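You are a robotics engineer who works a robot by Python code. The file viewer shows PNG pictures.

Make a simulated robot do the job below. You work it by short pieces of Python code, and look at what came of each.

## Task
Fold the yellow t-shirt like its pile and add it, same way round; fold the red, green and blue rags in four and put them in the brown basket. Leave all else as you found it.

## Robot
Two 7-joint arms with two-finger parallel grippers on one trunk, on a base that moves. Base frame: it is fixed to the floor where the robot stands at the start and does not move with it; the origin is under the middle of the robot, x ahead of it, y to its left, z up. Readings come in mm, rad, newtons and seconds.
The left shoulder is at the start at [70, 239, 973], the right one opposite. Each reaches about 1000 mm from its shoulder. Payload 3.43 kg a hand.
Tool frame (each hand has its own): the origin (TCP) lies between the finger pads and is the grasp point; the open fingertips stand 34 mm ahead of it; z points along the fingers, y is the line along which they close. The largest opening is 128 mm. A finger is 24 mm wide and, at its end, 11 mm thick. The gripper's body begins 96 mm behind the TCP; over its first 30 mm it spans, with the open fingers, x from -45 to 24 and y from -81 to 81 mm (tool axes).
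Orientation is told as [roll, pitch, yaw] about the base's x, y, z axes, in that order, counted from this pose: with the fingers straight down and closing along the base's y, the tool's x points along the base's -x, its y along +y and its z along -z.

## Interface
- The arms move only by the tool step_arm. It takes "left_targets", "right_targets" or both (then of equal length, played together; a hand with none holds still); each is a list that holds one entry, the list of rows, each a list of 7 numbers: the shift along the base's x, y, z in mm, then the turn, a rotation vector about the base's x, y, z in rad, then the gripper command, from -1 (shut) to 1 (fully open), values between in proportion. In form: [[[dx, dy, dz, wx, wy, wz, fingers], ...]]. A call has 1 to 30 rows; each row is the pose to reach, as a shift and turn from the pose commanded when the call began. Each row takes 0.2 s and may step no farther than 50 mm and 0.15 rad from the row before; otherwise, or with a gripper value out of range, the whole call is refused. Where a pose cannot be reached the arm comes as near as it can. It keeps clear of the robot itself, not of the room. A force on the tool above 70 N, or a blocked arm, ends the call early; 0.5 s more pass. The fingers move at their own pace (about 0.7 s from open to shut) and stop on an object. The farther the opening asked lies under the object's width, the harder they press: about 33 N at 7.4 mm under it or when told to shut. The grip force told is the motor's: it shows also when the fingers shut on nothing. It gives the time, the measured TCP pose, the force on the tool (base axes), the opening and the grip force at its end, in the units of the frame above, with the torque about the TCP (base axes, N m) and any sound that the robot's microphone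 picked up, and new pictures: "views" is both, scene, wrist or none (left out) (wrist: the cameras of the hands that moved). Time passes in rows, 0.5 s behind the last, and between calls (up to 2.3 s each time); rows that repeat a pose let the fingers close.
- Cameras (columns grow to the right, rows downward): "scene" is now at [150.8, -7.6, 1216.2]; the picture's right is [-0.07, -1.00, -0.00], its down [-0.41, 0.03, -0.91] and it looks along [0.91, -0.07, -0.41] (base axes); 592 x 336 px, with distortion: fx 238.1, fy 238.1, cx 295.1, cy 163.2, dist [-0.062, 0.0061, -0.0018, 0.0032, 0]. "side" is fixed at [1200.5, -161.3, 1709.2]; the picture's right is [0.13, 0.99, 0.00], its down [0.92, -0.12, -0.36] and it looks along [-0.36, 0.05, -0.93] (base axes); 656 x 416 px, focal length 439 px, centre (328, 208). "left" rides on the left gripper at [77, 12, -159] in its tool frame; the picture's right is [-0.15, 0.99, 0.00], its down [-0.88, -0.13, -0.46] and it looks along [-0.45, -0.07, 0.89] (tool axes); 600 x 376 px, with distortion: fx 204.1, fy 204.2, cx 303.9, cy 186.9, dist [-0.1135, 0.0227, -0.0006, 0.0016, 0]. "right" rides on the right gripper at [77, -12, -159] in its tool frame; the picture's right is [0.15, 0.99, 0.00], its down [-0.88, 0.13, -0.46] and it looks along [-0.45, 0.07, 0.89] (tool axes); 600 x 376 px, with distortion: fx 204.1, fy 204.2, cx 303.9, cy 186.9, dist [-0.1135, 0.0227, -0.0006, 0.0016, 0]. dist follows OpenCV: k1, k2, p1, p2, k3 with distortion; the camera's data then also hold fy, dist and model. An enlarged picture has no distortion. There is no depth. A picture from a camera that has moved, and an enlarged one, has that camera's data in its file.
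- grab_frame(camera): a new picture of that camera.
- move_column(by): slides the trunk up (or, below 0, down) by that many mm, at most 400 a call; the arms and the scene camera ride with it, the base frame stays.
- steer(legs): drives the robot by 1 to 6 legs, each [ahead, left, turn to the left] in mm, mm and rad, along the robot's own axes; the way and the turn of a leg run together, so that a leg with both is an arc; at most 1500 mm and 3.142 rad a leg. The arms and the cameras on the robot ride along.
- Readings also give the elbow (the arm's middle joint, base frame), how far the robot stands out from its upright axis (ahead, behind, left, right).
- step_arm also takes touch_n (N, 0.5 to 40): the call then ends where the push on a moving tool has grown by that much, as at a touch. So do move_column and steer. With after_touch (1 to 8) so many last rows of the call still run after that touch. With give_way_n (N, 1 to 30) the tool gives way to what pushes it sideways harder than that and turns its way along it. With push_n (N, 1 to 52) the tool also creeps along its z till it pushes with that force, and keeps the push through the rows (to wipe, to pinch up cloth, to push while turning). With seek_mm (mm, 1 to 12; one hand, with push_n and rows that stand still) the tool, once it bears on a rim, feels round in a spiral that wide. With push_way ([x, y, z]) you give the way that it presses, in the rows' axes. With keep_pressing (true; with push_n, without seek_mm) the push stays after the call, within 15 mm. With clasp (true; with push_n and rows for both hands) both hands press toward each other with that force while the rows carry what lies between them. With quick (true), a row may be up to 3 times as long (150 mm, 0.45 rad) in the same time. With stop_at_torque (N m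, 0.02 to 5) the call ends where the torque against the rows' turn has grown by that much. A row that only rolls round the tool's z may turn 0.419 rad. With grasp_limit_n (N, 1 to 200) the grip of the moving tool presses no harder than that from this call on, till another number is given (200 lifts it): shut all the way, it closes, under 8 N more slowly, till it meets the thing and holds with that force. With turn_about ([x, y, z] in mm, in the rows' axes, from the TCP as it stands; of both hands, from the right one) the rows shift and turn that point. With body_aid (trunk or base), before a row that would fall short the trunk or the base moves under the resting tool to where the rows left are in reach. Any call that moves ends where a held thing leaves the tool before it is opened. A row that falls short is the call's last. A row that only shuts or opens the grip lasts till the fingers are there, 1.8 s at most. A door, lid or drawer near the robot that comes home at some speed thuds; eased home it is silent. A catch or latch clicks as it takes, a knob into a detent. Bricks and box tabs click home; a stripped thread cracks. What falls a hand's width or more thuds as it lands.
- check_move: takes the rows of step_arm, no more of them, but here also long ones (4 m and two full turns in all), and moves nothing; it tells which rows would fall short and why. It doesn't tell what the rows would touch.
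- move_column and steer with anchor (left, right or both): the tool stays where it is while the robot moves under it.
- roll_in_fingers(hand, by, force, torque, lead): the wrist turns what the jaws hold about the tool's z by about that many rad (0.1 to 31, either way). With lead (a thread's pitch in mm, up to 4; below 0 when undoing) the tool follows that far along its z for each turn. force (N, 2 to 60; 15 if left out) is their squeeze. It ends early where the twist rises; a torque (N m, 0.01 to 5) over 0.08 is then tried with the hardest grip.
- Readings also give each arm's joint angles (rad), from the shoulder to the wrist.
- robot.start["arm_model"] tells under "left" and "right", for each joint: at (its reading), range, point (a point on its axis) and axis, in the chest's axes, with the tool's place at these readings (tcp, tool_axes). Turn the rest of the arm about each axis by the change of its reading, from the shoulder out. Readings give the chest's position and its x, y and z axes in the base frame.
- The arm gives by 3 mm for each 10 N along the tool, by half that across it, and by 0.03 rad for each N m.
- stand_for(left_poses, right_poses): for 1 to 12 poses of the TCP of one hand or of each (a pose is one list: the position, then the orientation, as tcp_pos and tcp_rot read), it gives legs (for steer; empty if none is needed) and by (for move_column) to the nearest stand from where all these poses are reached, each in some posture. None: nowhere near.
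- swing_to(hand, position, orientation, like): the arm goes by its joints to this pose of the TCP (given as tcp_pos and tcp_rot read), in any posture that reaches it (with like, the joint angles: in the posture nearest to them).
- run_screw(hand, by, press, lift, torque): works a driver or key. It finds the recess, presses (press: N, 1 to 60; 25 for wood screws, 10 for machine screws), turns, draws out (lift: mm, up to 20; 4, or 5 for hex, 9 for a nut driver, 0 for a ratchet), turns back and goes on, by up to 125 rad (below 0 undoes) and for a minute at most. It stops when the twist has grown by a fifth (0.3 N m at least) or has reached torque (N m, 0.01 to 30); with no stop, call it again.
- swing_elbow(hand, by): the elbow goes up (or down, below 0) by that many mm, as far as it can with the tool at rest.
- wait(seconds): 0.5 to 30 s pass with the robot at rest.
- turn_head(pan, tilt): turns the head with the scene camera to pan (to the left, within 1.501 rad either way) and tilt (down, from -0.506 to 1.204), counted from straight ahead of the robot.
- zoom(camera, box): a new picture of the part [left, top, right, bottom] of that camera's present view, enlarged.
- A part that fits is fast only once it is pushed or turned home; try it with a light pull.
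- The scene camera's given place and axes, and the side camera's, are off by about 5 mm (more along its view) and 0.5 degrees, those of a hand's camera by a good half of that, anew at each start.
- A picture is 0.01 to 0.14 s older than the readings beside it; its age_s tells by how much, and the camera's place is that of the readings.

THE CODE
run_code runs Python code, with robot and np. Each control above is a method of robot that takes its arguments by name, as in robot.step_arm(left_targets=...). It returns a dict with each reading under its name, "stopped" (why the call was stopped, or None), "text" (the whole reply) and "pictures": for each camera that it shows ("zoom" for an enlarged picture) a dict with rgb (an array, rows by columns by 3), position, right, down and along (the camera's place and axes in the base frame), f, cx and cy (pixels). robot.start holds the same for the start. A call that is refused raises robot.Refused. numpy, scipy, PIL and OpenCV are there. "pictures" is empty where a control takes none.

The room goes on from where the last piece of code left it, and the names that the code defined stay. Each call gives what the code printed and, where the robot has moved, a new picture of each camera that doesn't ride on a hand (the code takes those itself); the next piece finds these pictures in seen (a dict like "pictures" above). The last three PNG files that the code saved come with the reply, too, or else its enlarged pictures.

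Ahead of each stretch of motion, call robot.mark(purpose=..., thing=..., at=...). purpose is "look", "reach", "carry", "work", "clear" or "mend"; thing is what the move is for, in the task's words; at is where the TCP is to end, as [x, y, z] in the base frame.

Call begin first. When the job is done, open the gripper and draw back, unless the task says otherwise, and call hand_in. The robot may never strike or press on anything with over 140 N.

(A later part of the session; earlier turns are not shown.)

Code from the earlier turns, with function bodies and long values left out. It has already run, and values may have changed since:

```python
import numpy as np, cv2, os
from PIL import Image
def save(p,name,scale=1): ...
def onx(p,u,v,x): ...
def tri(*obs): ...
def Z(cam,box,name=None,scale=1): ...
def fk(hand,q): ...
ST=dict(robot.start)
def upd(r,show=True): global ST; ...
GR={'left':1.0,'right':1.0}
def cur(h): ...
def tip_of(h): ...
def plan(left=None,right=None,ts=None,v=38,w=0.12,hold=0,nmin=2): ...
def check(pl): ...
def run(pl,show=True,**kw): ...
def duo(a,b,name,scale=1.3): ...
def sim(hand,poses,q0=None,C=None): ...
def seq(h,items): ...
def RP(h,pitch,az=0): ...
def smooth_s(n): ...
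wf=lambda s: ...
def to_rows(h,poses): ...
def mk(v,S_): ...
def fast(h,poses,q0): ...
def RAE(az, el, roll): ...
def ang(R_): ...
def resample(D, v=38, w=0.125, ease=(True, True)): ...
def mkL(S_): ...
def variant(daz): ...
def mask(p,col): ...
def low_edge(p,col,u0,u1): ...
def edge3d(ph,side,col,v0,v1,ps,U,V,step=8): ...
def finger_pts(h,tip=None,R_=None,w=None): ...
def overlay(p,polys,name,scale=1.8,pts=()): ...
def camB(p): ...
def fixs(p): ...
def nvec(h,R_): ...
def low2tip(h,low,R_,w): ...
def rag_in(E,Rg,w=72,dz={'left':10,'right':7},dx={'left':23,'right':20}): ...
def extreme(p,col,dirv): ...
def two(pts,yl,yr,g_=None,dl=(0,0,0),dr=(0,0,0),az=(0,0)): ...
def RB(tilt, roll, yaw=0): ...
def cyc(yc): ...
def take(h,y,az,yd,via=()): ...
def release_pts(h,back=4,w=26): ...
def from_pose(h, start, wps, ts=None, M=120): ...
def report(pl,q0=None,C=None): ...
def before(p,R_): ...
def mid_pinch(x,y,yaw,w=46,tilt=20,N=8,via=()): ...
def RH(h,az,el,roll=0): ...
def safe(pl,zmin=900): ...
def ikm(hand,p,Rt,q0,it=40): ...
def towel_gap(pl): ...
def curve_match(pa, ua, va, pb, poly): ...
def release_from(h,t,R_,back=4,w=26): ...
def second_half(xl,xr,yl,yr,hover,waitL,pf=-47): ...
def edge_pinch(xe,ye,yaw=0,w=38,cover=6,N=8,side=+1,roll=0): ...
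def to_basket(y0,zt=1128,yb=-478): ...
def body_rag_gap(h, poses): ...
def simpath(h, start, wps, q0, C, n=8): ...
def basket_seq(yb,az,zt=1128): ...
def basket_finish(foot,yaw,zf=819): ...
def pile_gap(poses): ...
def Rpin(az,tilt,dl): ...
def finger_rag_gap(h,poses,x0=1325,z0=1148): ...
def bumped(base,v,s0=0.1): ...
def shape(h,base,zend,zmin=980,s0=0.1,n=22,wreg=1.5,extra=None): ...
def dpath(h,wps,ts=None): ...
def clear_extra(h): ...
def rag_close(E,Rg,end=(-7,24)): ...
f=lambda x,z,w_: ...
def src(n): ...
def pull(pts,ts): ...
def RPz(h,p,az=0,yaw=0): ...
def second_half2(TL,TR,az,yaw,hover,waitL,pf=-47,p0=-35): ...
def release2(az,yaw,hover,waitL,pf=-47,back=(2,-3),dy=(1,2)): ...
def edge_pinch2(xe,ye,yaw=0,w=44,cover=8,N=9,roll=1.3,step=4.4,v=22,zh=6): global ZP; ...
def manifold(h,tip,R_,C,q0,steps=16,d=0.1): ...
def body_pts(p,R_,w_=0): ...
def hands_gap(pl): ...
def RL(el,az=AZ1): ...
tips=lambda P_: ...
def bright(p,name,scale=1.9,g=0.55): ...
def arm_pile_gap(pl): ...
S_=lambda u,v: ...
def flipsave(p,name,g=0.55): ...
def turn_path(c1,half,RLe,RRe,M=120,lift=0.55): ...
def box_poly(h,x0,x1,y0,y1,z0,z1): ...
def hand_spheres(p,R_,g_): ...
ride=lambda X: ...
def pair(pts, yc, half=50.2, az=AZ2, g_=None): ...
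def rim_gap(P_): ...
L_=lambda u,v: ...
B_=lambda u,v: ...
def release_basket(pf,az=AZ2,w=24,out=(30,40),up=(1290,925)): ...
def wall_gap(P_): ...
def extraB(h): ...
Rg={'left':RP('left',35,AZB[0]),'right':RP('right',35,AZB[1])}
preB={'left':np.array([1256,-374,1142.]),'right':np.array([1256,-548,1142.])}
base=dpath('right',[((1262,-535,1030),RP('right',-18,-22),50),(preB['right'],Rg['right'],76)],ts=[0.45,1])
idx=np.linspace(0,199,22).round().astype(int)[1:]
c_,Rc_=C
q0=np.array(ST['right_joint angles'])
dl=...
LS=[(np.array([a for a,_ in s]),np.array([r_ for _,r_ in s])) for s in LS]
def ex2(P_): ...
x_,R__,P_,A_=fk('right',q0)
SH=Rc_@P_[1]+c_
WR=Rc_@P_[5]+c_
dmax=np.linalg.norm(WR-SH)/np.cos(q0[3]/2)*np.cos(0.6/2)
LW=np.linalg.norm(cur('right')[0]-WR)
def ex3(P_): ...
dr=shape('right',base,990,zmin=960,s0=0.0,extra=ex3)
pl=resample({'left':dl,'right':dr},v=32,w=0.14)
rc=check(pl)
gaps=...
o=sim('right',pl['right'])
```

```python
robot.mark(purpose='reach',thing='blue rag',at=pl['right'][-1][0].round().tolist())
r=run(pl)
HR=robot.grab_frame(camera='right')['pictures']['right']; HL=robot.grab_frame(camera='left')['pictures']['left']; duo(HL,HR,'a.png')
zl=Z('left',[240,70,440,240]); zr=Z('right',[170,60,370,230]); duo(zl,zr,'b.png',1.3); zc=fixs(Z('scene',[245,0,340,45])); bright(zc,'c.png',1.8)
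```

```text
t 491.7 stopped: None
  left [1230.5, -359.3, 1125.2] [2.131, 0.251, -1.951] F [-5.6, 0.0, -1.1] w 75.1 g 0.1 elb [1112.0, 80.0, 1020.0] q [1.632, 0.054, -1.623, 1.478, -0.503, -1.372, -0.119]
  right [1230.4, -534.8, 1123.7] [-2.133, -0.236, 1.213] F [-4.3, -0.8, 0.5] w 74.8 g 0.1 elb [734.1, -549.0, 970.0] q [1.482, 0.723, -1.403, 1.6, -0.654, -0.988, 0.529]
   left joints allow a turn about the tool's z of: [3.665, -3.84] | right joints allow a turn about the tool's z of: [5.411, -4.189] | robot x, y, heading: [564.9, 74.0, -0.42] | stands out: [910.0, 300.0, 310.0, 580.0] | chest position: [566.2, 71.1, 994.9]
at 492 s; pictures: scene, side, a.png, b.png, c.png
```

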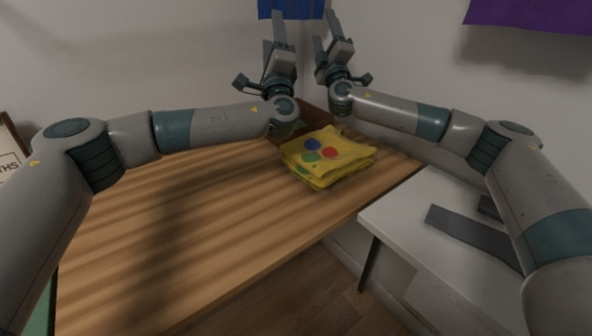

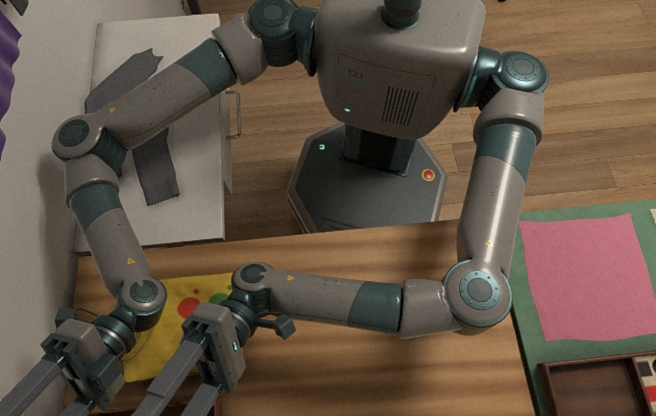

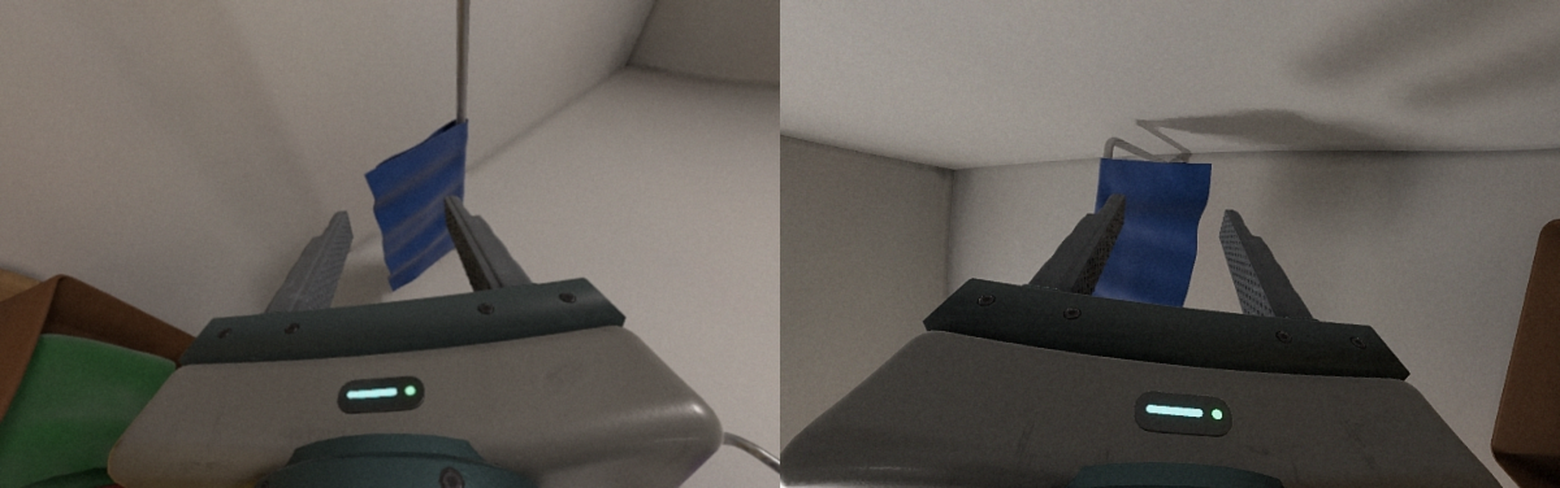

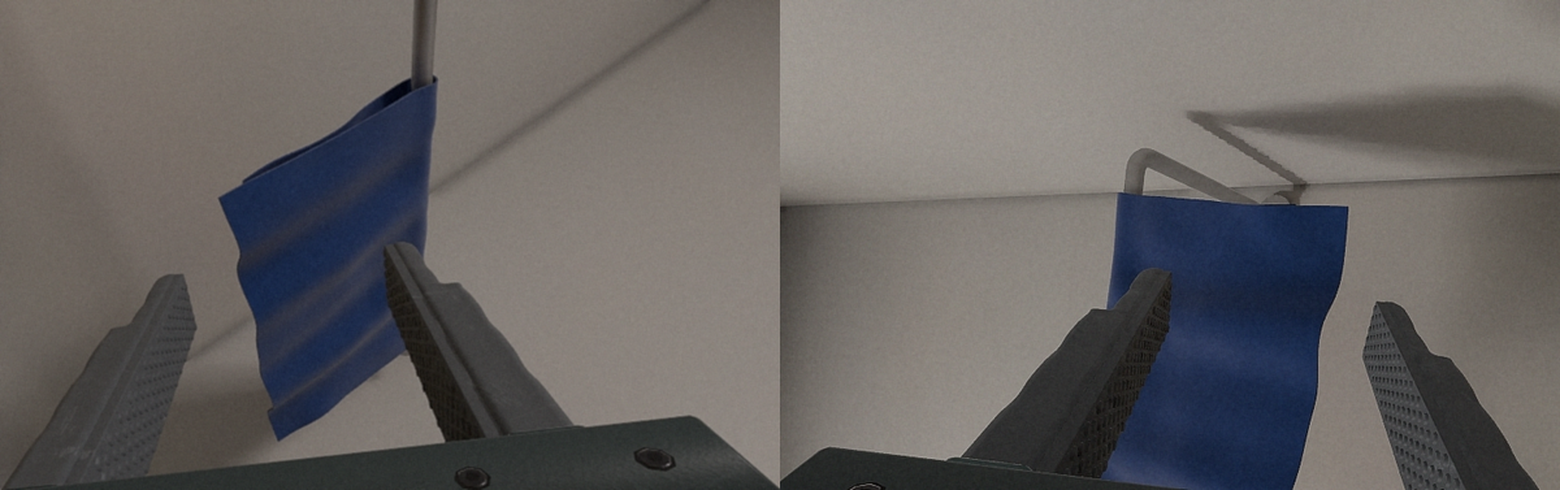

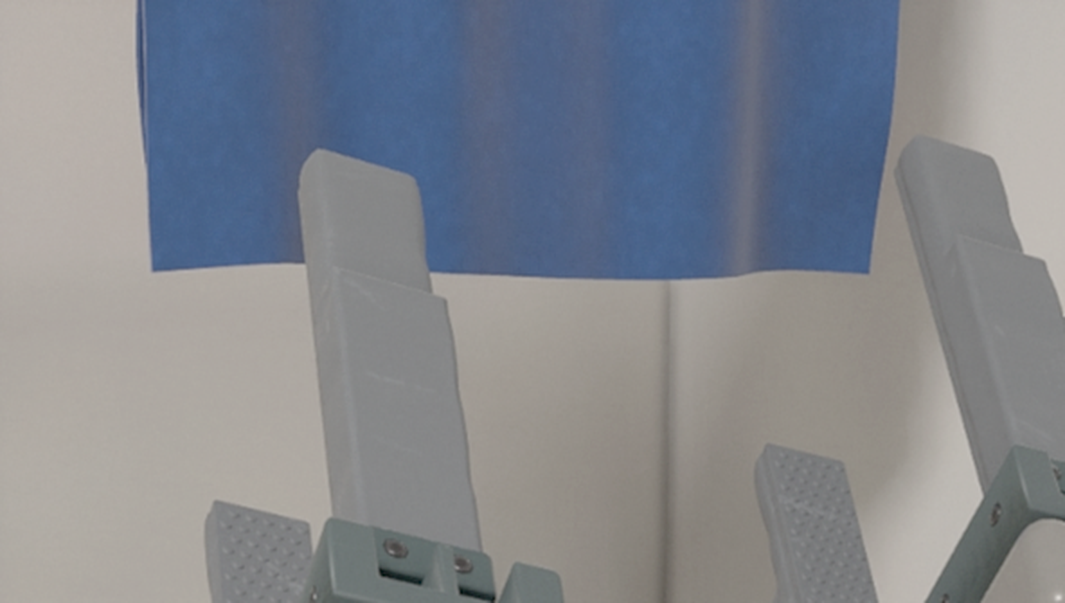

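```python
L_=lambda u,v:(zl,u/1.3,v/1.3); A_=lambda u,v:(zr,(u-780)/1.3,v/1.3); B_=lambda u,v:(zc,u/1.8,v/1.8)
print('L',tri(L_(220,197),B_(152,271))); print('R',tri(L_(279,440),A_(1348,207)),tri(A_(1348,207),B_(869,273)))
pe=np.array([(1348,207),(1345,250),(1338,290),(1325,320),(1319,350),(1317,390),(1310,440),(1302,485)],float); pe[:,0]-=780; pe/=1.3
le=[(224,215),(231,232),(239,250),(238,268),(243,292),(253,315),(257,345),(260,375),(270,398),(268,412),(274,428)]
ps=np.array([(152,271),(220,267),(290,263),(430,272),(520,276),(650,279),(730,276),(775,270),(869,273)])/1.8
for a in le: print(a,curve_match(zl,a[0]/1.3,a[1]/1.3,zr,pe),curve_match(zl,a[0]/1.3,a[1]/1.3,zc,ps))
z2=Z('left',[265,85,375,165]); bright(z2,'a.png',1.9)
for x in (1335,1345,1355): print('back corner if x',x,onx(zl,243/1.3,180/1.3,x).round())
print('top left',onx(zl,437/1.3,77/1.3,1338).round(),'top right',onx(zr,(1119-780)/1.3,193/1.3,1338).round())
```

```text
L (array([1320.85936595, -376.90111616, 1158.17229663]), [0.4, 0.4])
R (array([1320.40440016, -611.35101724, 1148.72568947]), [2.2, 2.2]) (array([1317.43882132, -610.67009205, 1145.49190313]), [0.7, 0.7])
(224, 215) (array([1495., -541., 1238.]), np.float64(0.4)) (array([1322., -387., 1158.]), np.float64(0.3))
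(231, 232) (array([1472., -541., 1229.]), np.float64(2.9)) (array([1319., -396., 1158.]), np.float64(0.4))
(239, 250) (array([1448., -541., 1221.]), np.float64(6.2)) (array([1316., -407., 1158.]), np.float64(0.4))
(238, 268) (array([1431., -541., 1208.]), np.float64(1.9)) (array([1321., -422., 1157.]), np.float64(0.3))
(243, 292) (array([1407., -540., 1195.]), np.float64(1.5)) (array([1319., -438., 1156.]), np.float64(0.6))
(253, 315) (array([1382., -541., 1187.]), np.float64(5.9)) (array([1313., -451., 1155.]), np.float64(0.7))
(257, 345) (array([1357., -541., 1172.]), np.float64(3.4)) (array([1314., -479., 1153.]), np.float64(0.3))
(260, 375) (array([1342., -552., 1161.]), np.float64(0.0)) (array([1317., -513., 1150.]), np.float64(0.6))
(270, 398) (array([1314., -540., 1151.]), np.float64(4.6)) (array([1310., -533., 1149.]), np.float64(0.3))
(268, 412) (array([1316., -556., 1147.]), np.float64(0.2)) (array([1318., -560., 1148.]), np.float64(0.1))
(274, 428) (array([1295., -541., 1139.]), np.float64(1.6)) (array([1316., -582., 1148.]), np.float64(0.2))
back corner if x 1335 [1335. -386. 1179.]
back corner if x 1345 [1345. -395. 1185.]
back corner if x 1355 [1355. -403. 1190.]
top left [1338. -397. 1322.] top right [1338. -628. 1327.]
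at 492 s; pictures: a.png
```

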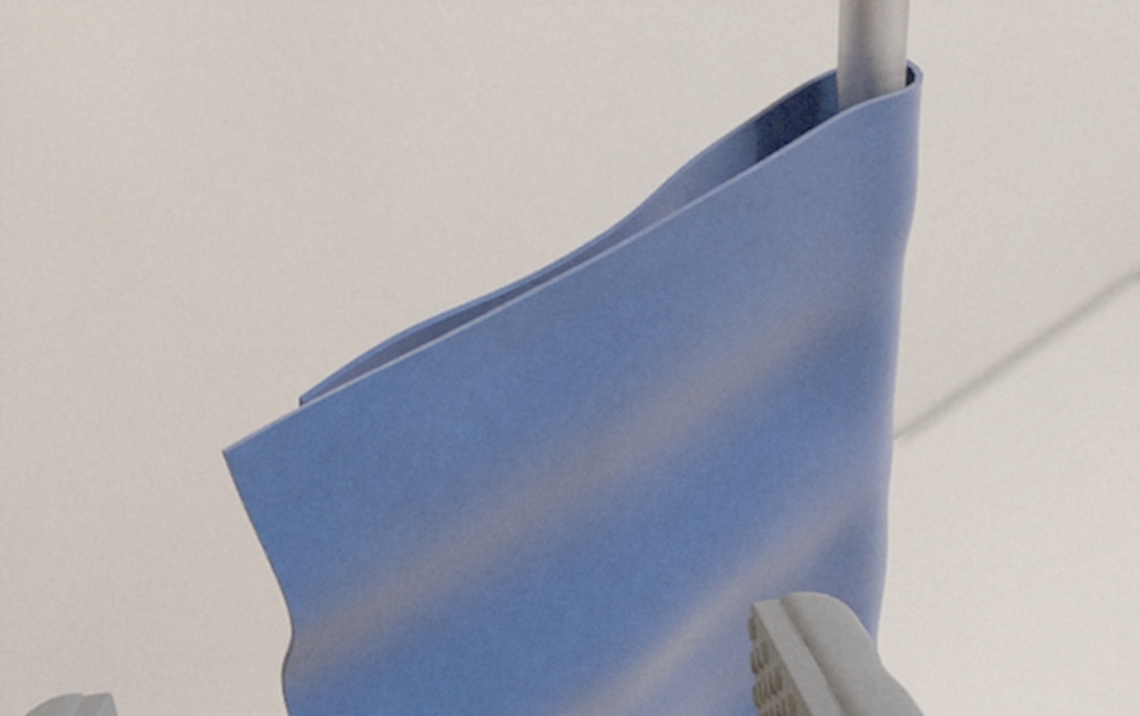

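```python
E={'left':np.array([1318,-399,1158.]),'right':np.array([1316,-577,1148.])}
def lowp(h,dx,dz,w_,slide=True):
    R_=Rg[h]; zz=R_[:,2]; return (low2tip(h,E[h]+[dx,dx*zz[1]/zz[0]*(0.6 if slide else 0),dz],R_,w_),R_,w_)
W={'left':[lowp('left',-4,-19,72),lowp('left',12,-8,70),lowp('left',15,1,68)],'right':[lowp('right',-4,-19,72),lowp('right',15,-6,70),lowp('right',18,6,68)]}
pl=plan(**W,ts=[.55,.84,1],v=15); rc=check(pl); report(pl); gaps=(hands_gap(pl)[0],towel_gap(pl),arm_pile_gap(pl),wall_gap(pl['right'])); print(gaps)
if 'every row' in rc['text'] and safe(pl,950) and min(gaps)>20:
    robot.mark(purpose='reach',thing='blue rag',at=pl['right'][-1][0].round().tolist())
    r=run(pl)
    zl=Z('left',[225,100,385,225]); zr=Z('right',[225,90,385,215]); bright(zl,'a.png',1.6); bright(zr,'b.png',1.6)
```

```text
8 rows; every row is in reach
left 8 err 0 elbow z 1018 1040 y 51 75 end [1096.   52. 1041.] [ 1.68 -0.02 -1.6   1.17 -0.48 -1.14 -0.03]
right 8 err 0 elbow z 968 991 y -548 -521 end [ 781. -521.  992.] [ 1.55  0.59 -1.39  1.26 -0.7  -0.79  0.64]
(61, 42, 54, 53)
t 493.8 stopped: None
  left [1289.3, -389.1, 1168.6] [2.129, 0.253, -1.949] F [-5.1, -0.1, -1.2] w 69.0 g 0.0 elb [1097.0, 55.0, 1039.0] q [1.676, -0.012, -1.583, 1.192, -0.487, -1.154, -0.056]
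  right [1289.7, -568.4, 1164.1] [-2.142, -0.236, 1.223] F [-4.2, -0.5, 0.8] w 68.7 g 0.0 elb [779.0, -522.0, 994.0] q [1.55, 0.6, -1.391, 1.285, -0.7, -0.803, 0.632]
   left joints allow a turn about the tool's z of: [3.665, -3.665] | right joints allow a turn about the tool's z of: [5.934, -4.363] | robot x, y, heading: [564.9, 74.0, -0.42] | stands out: [980.0, 300.0, 300.0, 540.0] | chest position: [566.6, 71.0, 995.1]
at 494 s; pictures: scene, side, a.png, b.png
```

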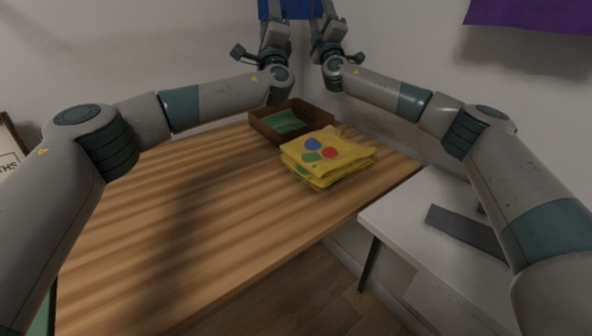

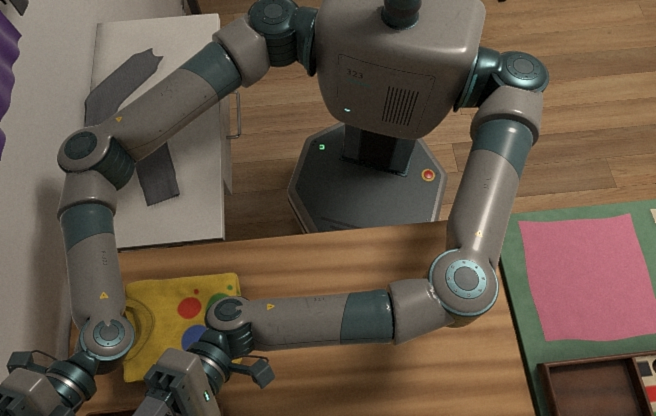

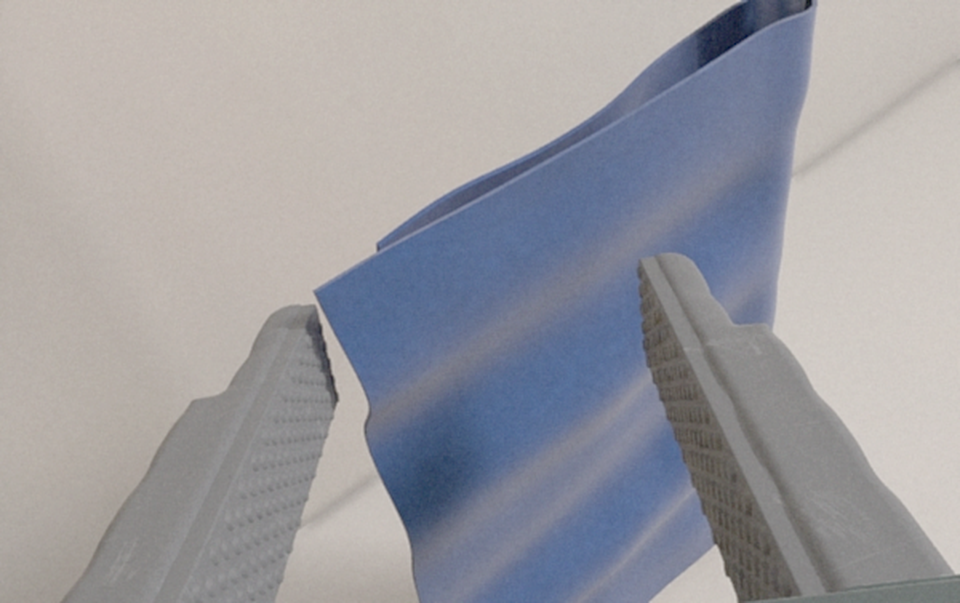

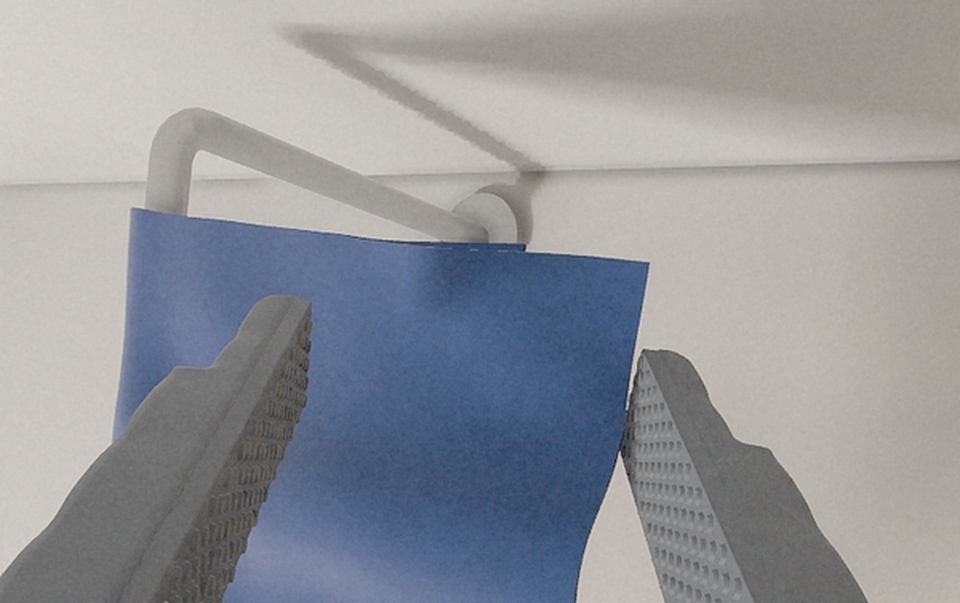

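```python
prof={'left':[(12,5,60),(6,8,50),(-1,12,38),(-8,19,26),(-11,24,14),(-12,26,5),(-12,26,0),(-12,26,0),(-12,26,0)],
      'right':[(16,11,60),(10,15,50),(3,19,38),(-4,23,26),(-8,26,14),(-9,27,5),(-9,27,0),(-9,27,0),(-9,27,0)]}
pl={h:seq(h,[lowp(h,*a) for a in prof[h]]) for h in prof}
rc=check(pl)
if 'every row' in rc['text']:
    r=run(pl); GR['left']=GR['right']=-1.0
    zl=Z('left',[240,100,380,210]); zr=Z('right',[235,90,375,200]); bright(zl,'a.png',1.6); bright(zr,'b.png',1.6)
```

```text
9 rows; every row is in reach
t 496.5 stopped: None
  left [1281.2, -379.4, 1166.5] [2.143, 0.26, -1.95] F [-5.0, -0.2, -0.9] w 2.0 g 32.7 elb [1103.0, 66.0, 1041.0] q [1.676, 0.017, -1.599, 1.258, -0.496, -1.187, -0.061]
  right [1281.7, -560.4, 1157.1] [-2.145, -0.23, 1.223] F [-4.6, 0.1, 1.2] w 7.1 g 24.4 elb [772.0, -526.0, 989.0] q [1.532, 0.62, -1.386, 1.339, -0.7, -0.833, 0.609]
   left joints allow a turn about the tool's z of: [3.665, -3.84] | right joints allow a turn about the tool's z of: [5.76, -4.189] | robot x, y, heading: [564.9, 74.0, -0.42] | stands out: [950.0, 300.0, 300.0, 540.0] | chest position: [566.5, 71.0, 996.6]
at 497 s; pictures: scene, side, a.png, b.png
```

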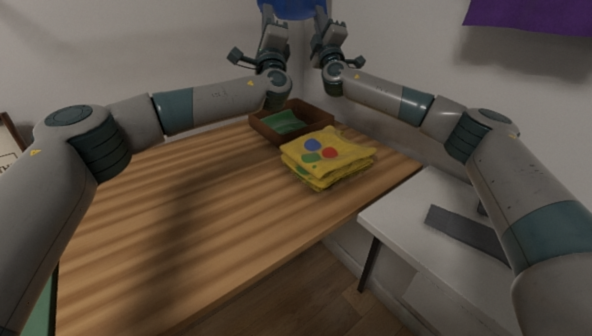

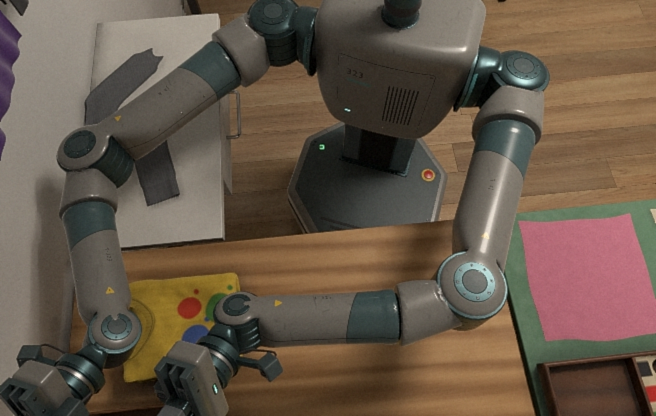

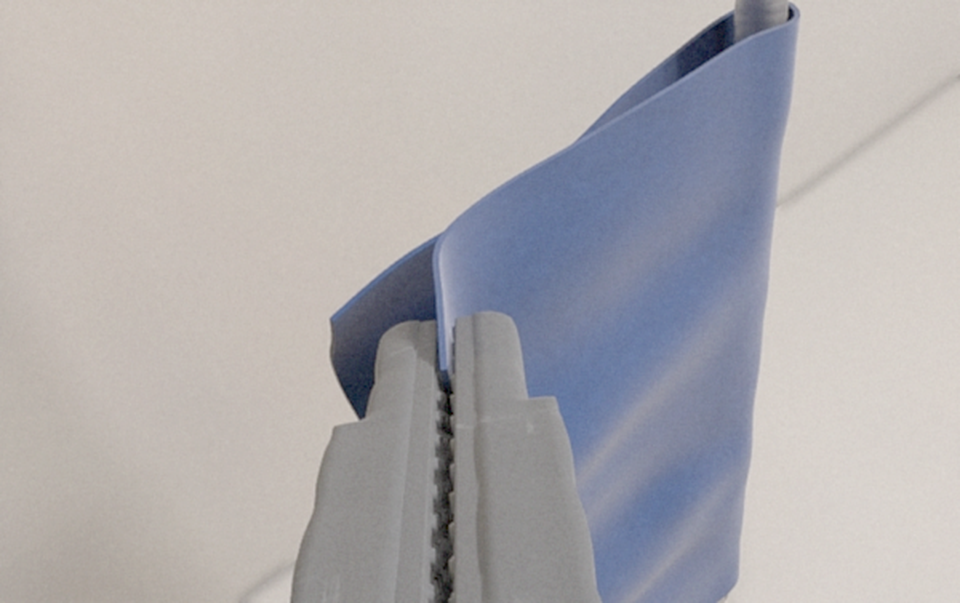

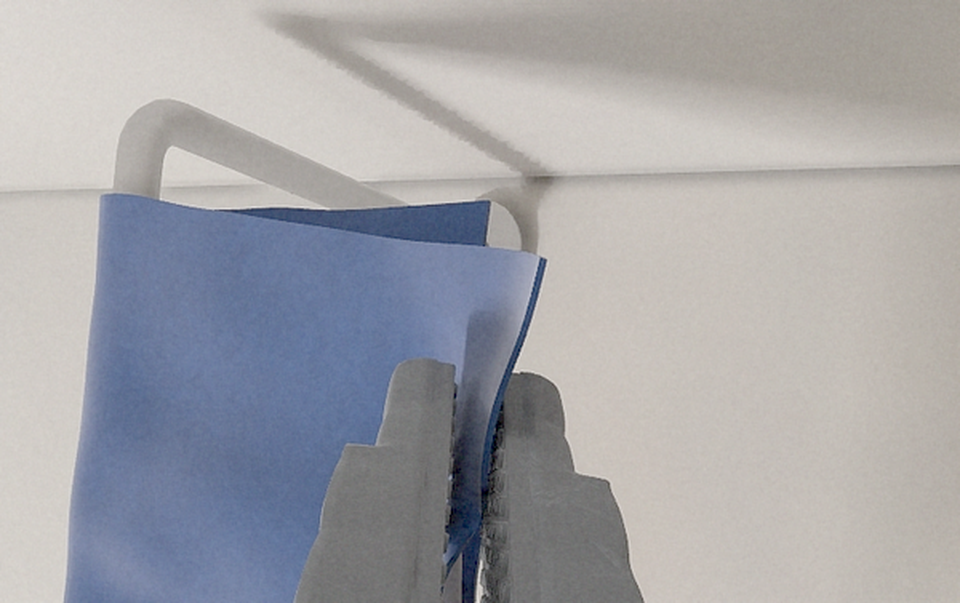

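```python
zr=Z('right',[275,135,335,230]); bright(zr,'a.png',1.9); zl=Z('left',[290,170,400,245]); bright(zl,'b.png',1.7); zc=fixs(Z('scene',[285,0,345,40])); bright(zc,'c.png',1.8)
```

```text
at 497 s; pictures: a.png, b.png, c.png
```

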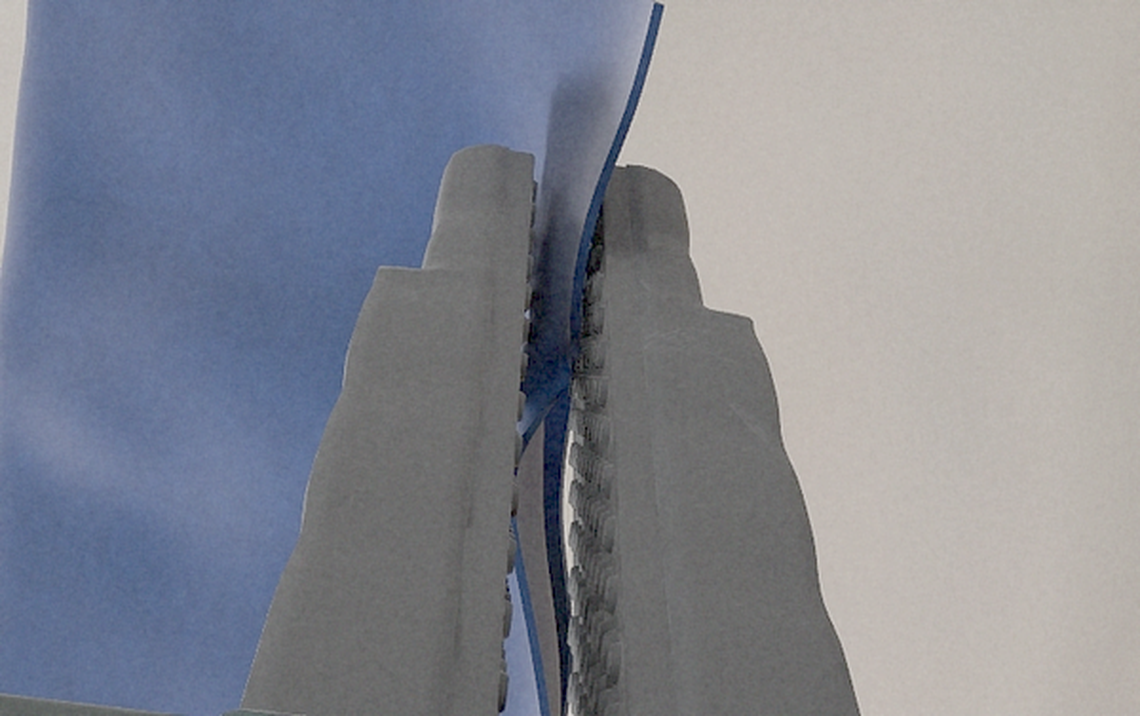

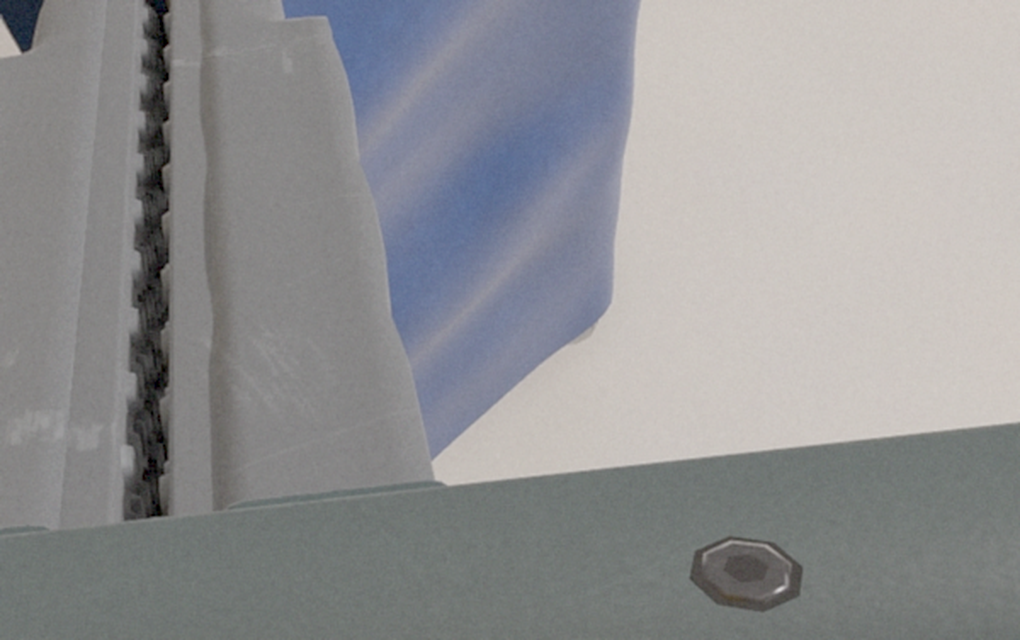

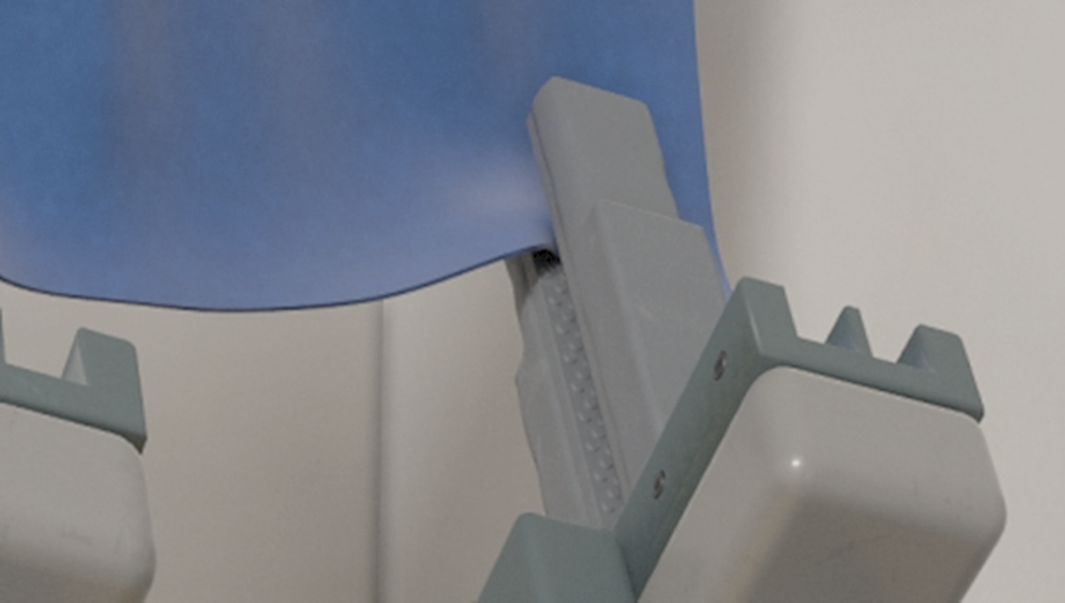

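```python
pr=robot.grab_frame(camera='right')['pictures']['right']; plf=robot.grab_frame(camera='left')['pictures']['left']
duo(plf,pr,'a.png',1.3)
a=Z('left',[230,90,390,200]); b=Z('right',[230,90,390,200])
im=np.concatenate([a['rgb'],b['rgb']],1).astype(float); Image.fromarray(np.clip((im/255)**0.6*280,0,255).astype(np.uint8)).save('b.png')
ps=robot.grab_frame(camera='scene')['pictures']['scene']; save(ps,'c.png',2)
print(tip_of('left'),tip_of('right'),ST['left_gripper_width'],ST['right_gripper_width'])
```

```text
[1306.0014456  -394.37805265 1184.29174627] [1307.10306425 -574.0878007  1175.08133585] 2.0 7.1
at 497 s; pictures: a.png, b.png, c.png
```

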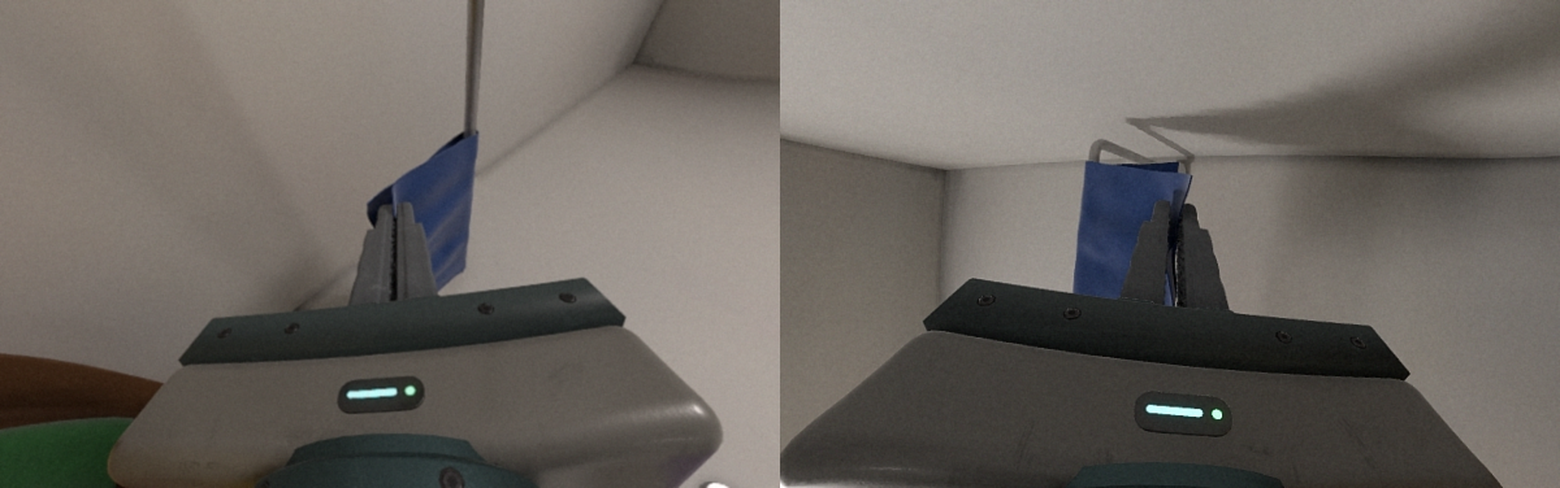

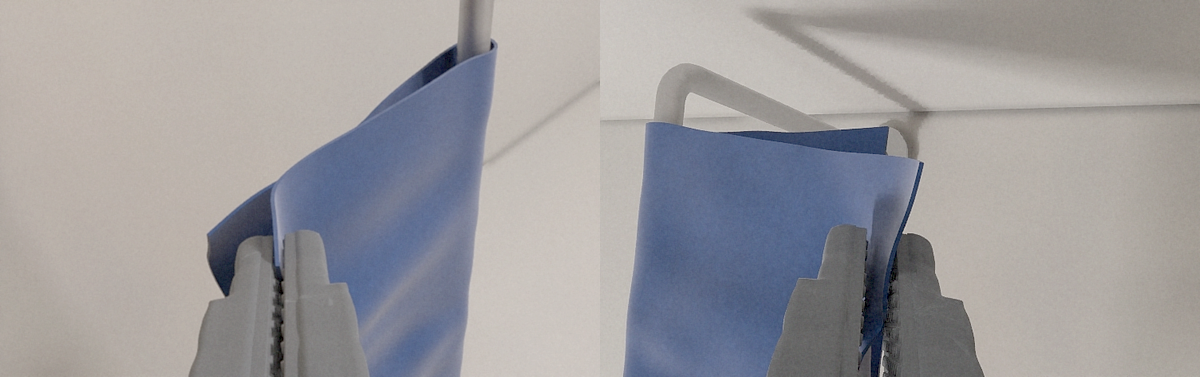

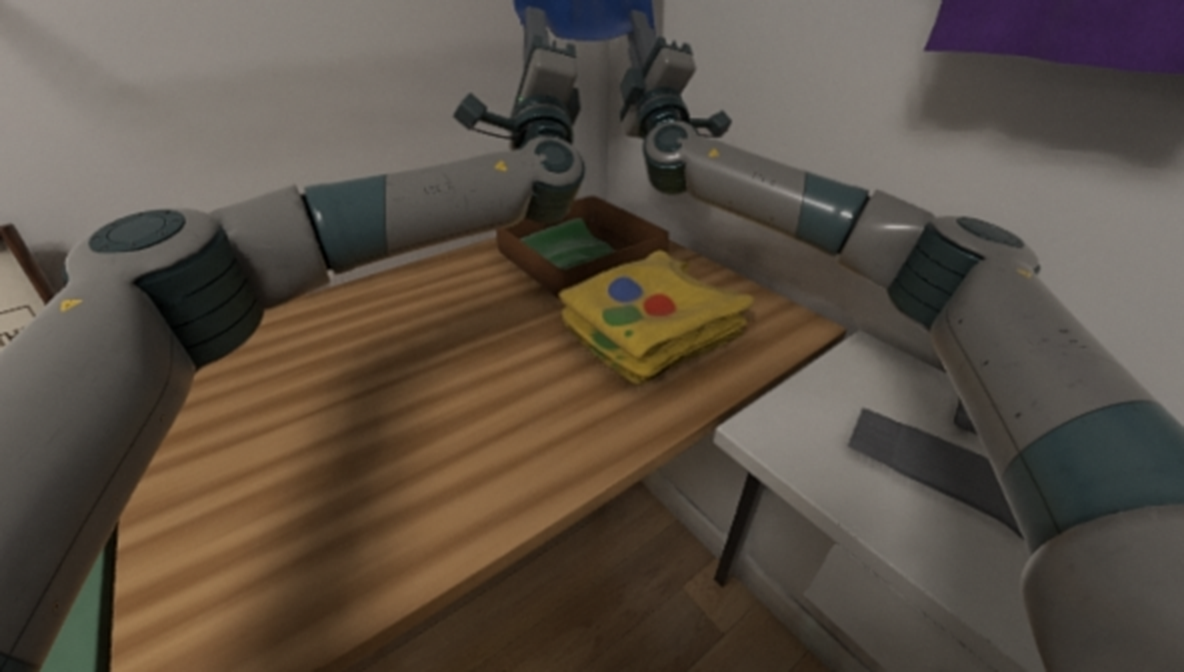

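```python
r=robot.grab_frame(camera='side'); print(r['text'][:1500]); save(r['pictures']['side'],'a.png',1.8)
b=Z('right',[285,135,345,195]); bright(b,'b.png',1.5,0.6)
print({k:v for k,v in ST.items() if k!='text'})
```

```text
': 32.7, 'left_joint angles': [1.676, 0.017, -1.599, 1.258, -0.496, -1.187, -0.061], 'left_elbow': [1103.0, 66.0, 1041.0], 'right_tcp_pos': [1281.7, -560.4, 1157.1], 'right_tcp_rot': [-2.145, -0.23, 1.223], 'right_contact_force': [-4.6, 0.1, 1.2], 'right_ft_torque': [0.12, 0.62, 0.32], 'right_gripper_width': 7.1, 'right_grip_force': 24.4, 'right_joint angles': [1.532, 0.62, -1.386, 1.339, -0.7, -0.833, 0.609], 'right_elbow': [772.0, -526.0, 989.0], 'trunk travel left (down, up)': [-478.0, 462.0], 'robot x, y, heading': [564.9, 74.0, -0.42], 'stands out': [950.0, 300.0, 300.0, 540.0], 'chest position': [566.5, 71.0, 996.6], 'chest axes': [[0.9123, -0.4095, -0.0052], [0.4095, 0.9123, 0.0014], [0.0042, -0.0034, 1.0]], 'head pan, tilt': [-0.248, 0.62], 'pictures': {'scene': {'position': array([ 150.8,   -7.6, 1216.2]), 'right': array([-7.280e-02, -9.973e-01, -2.000e-04]), 'down': array([-0.4078,  0.0299, -0.9126]), 'along': array([ 0.9102, -0.0664, -0.4089]), 'f': 238.1, 'cx': 295.1, 'cy': 163.2, 'fy': 238.1, 'dist': array([-0.062 ,  0.0061, -0.0018,  0.0032,  0.    ]), 'model': 'radial', 'age_s': 0.052, 'rgb': array([[[172, 160, 139],
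        [171, 159, 139],
        [170, 158, 138],
        ...,
        [137, 133, 128],
        [138, 133, 130],
        [139, 133, 129]],

       [[170, 159, 138],
        [171, 159, 138],
        [170, 157, 137],
        ...,
        [135, 131, 126],
        [136, 131, 127],
        [137, 131, 127]],

       [[170, 159, 138],
        [171, 159, 138],
        [170, 158, 137],
        ...,
        [112, 108, 104],
        [110, 105, 101],
        [107, 102,  99]],

       ...,

       [[103,  81,  60],
        [104,  83,  61],
        [104,  83,  61],
        ...,
        [142, 137, 131],
        [142, 137, 131],
        [143, 137, 130]],

       [[102,  81,  59],
        [102,  81,  59],
        [103,  81,  60],
        ...,
        [142, 137, 130],
        [144, 138, 131],
        [143, 138, 131]],

       [[103,  81,  60],
        [103,  81,  61],
        [103,  81,  60],
        ...,
        [143, 137, 130],
        [143, 137, 130],
        [145, 138, 132]]], shape=(336, 592, 3), dtype=uint8)}, 'right': {'position': array([ 487.9, -276. , 1150. ]), 'right': array([-0.1437,  0.9896, -0.0014]), 'down': array([0.8813, 0.1287, 0.4548]), 'along': array([ 0.4503,  0.0641, -0.8906]), 'f': 204.1, 'cx': 303.9, 'cy': 186.9, 'fy': 204.2, 'dist': array([-0.1135,  0.0227, -0.0006,  0.0016,  0.    ]), 'model': 'radial', 'age_s': 0.047, 'rgb': array([[[155, 152, 145],
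        [158, 150, 146],
        [156, 150, 146],
        ...,
        [117,  93,  71],
        [114,  87,  67],
        [112,  88,  66]],

       [[155, 152, 145],
        [156, 151, 144],
        [158, 153, 146],
        ...,
        [117,  95,  72],
        [117,  92,  70],
        [120,  94,  72]],

       [[158, 154, 146],
        [155, 150, 143],
        [156, 152, 145],
        ...,
        [118,  96,  72],
        [118,  95,  71],
        [123, 100,  76]],

       ...,

       [[ 63,  56,  58],
        [ 60,  54,  57],
        [ 58,  53,  55],
        ...,
        [153, 140, 119],
        [148, 136, 116],
        [145, 132, 114]],

       [[ 60,  52,  57],
        [ 57,  52,  56],
        [ 60,  55,  59],
        ...,
        [151, 140, 117],
        [153, 141, 122],
        [149, 137, 118]],

       [[ 60,  51,  55],
        [ 61,  53,  58],
        [ 65,  59,  62],
        ...,
        [150, 137, 118],
        [154, 141, 122],
        [153, 143, 123]]], shape=(376, 600, 3), dtype=uint8)}, 'left': {'position': array([ 643.2,  217.9, 1164.2]), 'right': array([ 0.1472,  0.9891, -0.0014]), 'down': array([ 0.8819, -0.1306,  0.453 ]), 'along': array([ 0.4479, -0.068 , -0.8915]), 'f': 204.1, 'cx': 303.9, 'cy': 186.9, 'fy': 204.2, 'dist': array([-0.1135,  0.0227, -0.0006,  0.0016,  0.    ]), 'model': 'radial', 'age_s': 0.041, 'rgb': array([[[165, 153, 142],
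        [161, 149, 141],
        [158, 147, 139],
        ...,
        [129,  98,  73],
        [129,  97,  72],
        [126,  96,  69]],

       [[160, 150, 139],
        [159, 150, 140],
        [159, 149, 139],
        ...,
        [126,  96,  70],
        [126,  94,  69],
        [125,  92,  68]],

       [[161, 150, 141],
        [158, 146, 139],
        [157, 146, 138],
        ...,
        [126,  95,  69],
        [126,  95,  69],
        [123,  91,  67]],

       ...,

       [[155, 143, 135],
        [152, 142, 133],
        [153, 146, 136],
        ...,
        [174, 156, 133],
        [174, 157, 132],
        [173, 154, 130]],

       [[157, 147, 139],
        [156, 145, 137],
        [156, 146, 137],
        ...,
        [166, 151, 127],
        [166, 149, 126],
        [170, 153, 129]],

       [[158, 147, 139],
        [159, 148, 139],
        [154, 143, 135],
        ...,
        [153, 137, 114],
        [151, 135, 113],
        [156, 139, 116]]], shape=(376, 600, 3), dtype=uint8)}, 'side': {'position': array([1200.5, -161.3, 1709.2]), 'right': array([0.1299, 0.9915, 0.    ]), 'down': array([ 0.9248, -0.1212, -0.3606]), 'along': array([-0.3575,  0.0468, -0.9327]), 'f': 438.6, 'cx': 328.0, 'cy': 208.0, 'age_s': 0.024, 'rgb': array([[[ 36,  28,  25],
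        [ 14,   9,   6],
        [  6,   2,   0],
        ...,
        [142, 112,  81],
        [142, 111,  80],
        [141, 108,  78]],

       [[ 83,  76,  71],
        [ 55,  49,  43],
        [ 22,  16,  12],
        ...,
        [138, 108,  77],
        [141, 109,  80],
        [138, 105,  77]],

       [[ 89,  83,  74],
        [ 86,  79,  72],
        [ 55,  48,  42],
        ...,
        [137, 106,  76],
        [140, 108,  80],
        [135, 105,  76]],

       ...,

       [[145, 137, 121],
        [145, 135, 119],
        [145, 133, 118],
        ...,
        [ 80,  75,  46],
        [ 70,  85,  49],
        [ 55,  85,  43]],

       [[146, 134, 121],
        [146, 135, 121],
        [145, 133, 119],
        ...,
        [ 82,  74,  47],
        [ 68,  82,  47],
        [ 55,  88,  45]],

       [[149, 139, 126],
        [142, 131, 118],
        [143, 132, 117],
        ...,
        [ 90,  74,  52],
        [ 72,  79,  48],
        [ 58,  87,  48]]], shape=(416, 656, 3), dtype=uint8)}}, 'arm_model': {'left': {'at': [2.13489, 0.37193, -1.9628, 1.02172, 2.09928, -1.70676, 0.58207], 'range': [[-1.15192, 2.96706], [-0.40143, 2.56563], [-2.56563, 2.56563], [0.03491, 2.51327], [-2.86234, 2.86234], [-2.00713, 2.00713], [-3.00197, 3.00197]], 'point': [[65.7, 163.8, 0.6], [65.7, 239.9, 0.5], [166.6, 286.7, 65.0], [418.0, 367.6, 210.7], [520.6, 333.7, 242.3], [709.8, 209.0, 274.7], [710.1, 209.0, 219.7]], 'axis': [[0.0, -1.0, 0.0005], [-0.5383, 0.0004, 0.8427], [-0.7851, -0.3637, -0.5013], [0.3805, 0.3555, -0.8537], [-0.8266, 0.5447, -0.1416], [-0.55, -0.8352, -0.0023], [-0.0063, 0.0014, 1.0]], 'slides': [False, False, False, False, False, False, False], 'tcp': [711.3, 208.7, 38.7], 'tool_axes': [[-1.0, 0.0003, -0.0063], [0.0003, 1.0, -0.0014], [0.0063, -0.0014, -1.0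]]}, 'right': {'at': [2.2527, 0.75555, -1.86768, 1.71758, -1.06989, 1.68669, -2.22233], 'range': [[-1.15192, 2.96706], [-0.40143, 2.56563], [-2.56563, 2.56563], [0.03491, 2.51327], [-2.86234, 2.86234], [-2.00713, 2.00713], [-3.00197, 3.00197]], 'point': [[65.7, -162.8, 0.7], [65.7, -239.0, 0.8], [138.1, -327.1, 60.1], [329.6, -509.9, 204.7], [416.0, -443.7, 233.3], [554.0, -263.2, 260.6], [554.5, -263.3, 205.6]], 'axis': [[0.0, -1.0, 0.0005], [0.6336, -0.0004, -0.7736], [0.5631, -0.6855, 0.4615], [-0.4507, 0.2134, 0.8668], [0.6029, 0.7889, 0.1193], [-0.7939, 0.608, -0.0084], [0.0089, -0.0022, -1.0]], 'slides': [False, False, False, False, False, False, False], 'tcp': [556.1, -263.7, 24.6], 'tool_axes': [[-1.0, 0.002, -0.0089], [0.002, 1.0, -0.0022], [0.0089, -0.0022, -1.0]]}}, "left joints allow a turn about the tool's z of": [3.665, -3.84], "right joints allow a turn about the tool's z of": [5.76, -4.189], 'left_mean force': [-5.25, -0.04, -0.84], 'right_mean force': [-4.6, 0.02, 1.22]}
at 497 s; pictures: a.png, b.png
```

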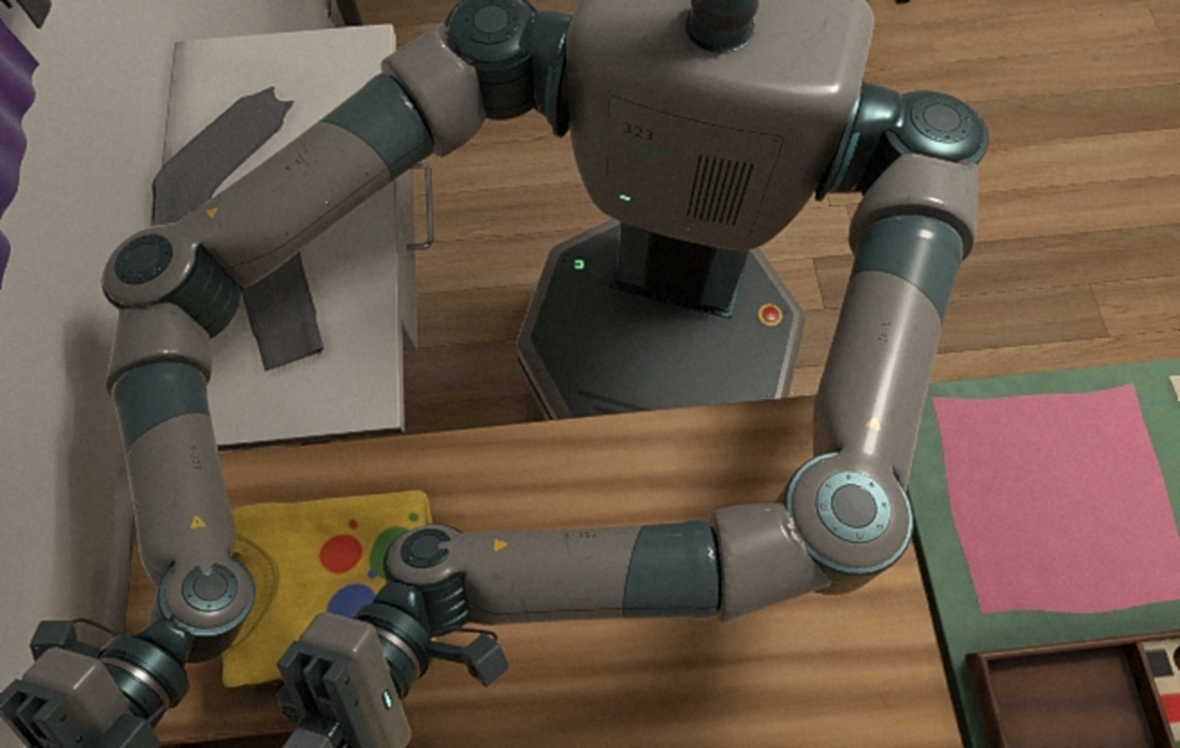

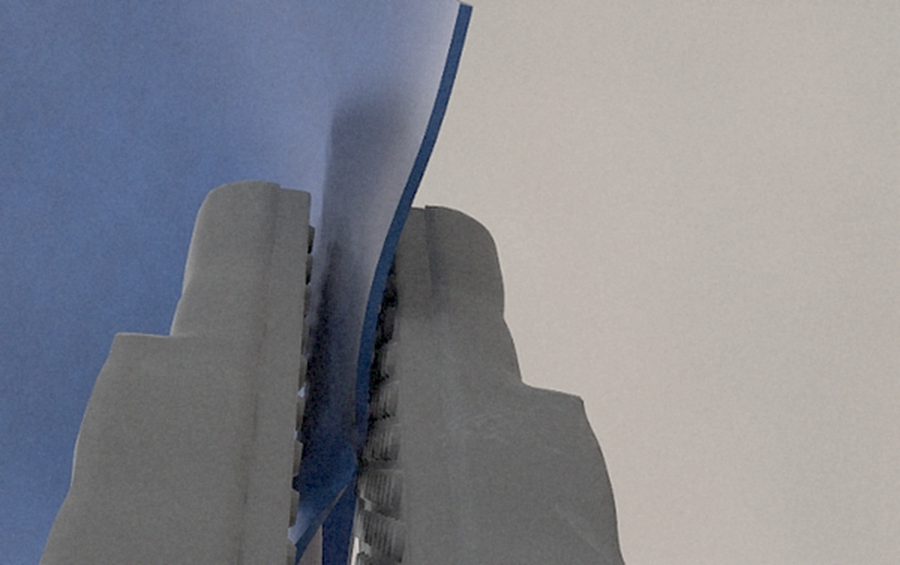

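```python
r=upd(robot.wait(seconds=0.5))
b=Z('right',[285,135,345,195]); bright(b,'b.png',1.0,0.6)
ps=robot.grab_frame(camera='scene')['pictures']['scene']
a=Z('scene',[245,0,345,50]); bright(a,'a.png',1.5,0.6)
```

```text
t 497.0 stopped: None
  left [1280.4, -379.8, 1167.2] [2.143, 0.258, -1.95] F [-5.3, -0.1, -1.3] w 2.0 g 33.6 elb [1103.0, 66.0, 1041.0] q [1.676, 0.016, -1.597, 1.258, -0.494, -1.189, -0.063]
  right [1281.6, -560.4, 1157.2] [-2.145, -0.23, 1.223] F [-4.7, 0.2, 1.2] w 7.1 g 24.3 elb [772.0, -526.0, 989.0] q [1.532, 0.62, -1.386, 1.339, -0.7, -0.833, 0.609]
   robot x, y, heading: [564.9, 74.0, -0.42] | stands out: [950.0, 300.0, 300.0, 540.0] | chest position: [566.6, 71.0, 996.6]
at 497 s; pictures: scene, side, b.png, a.png
```

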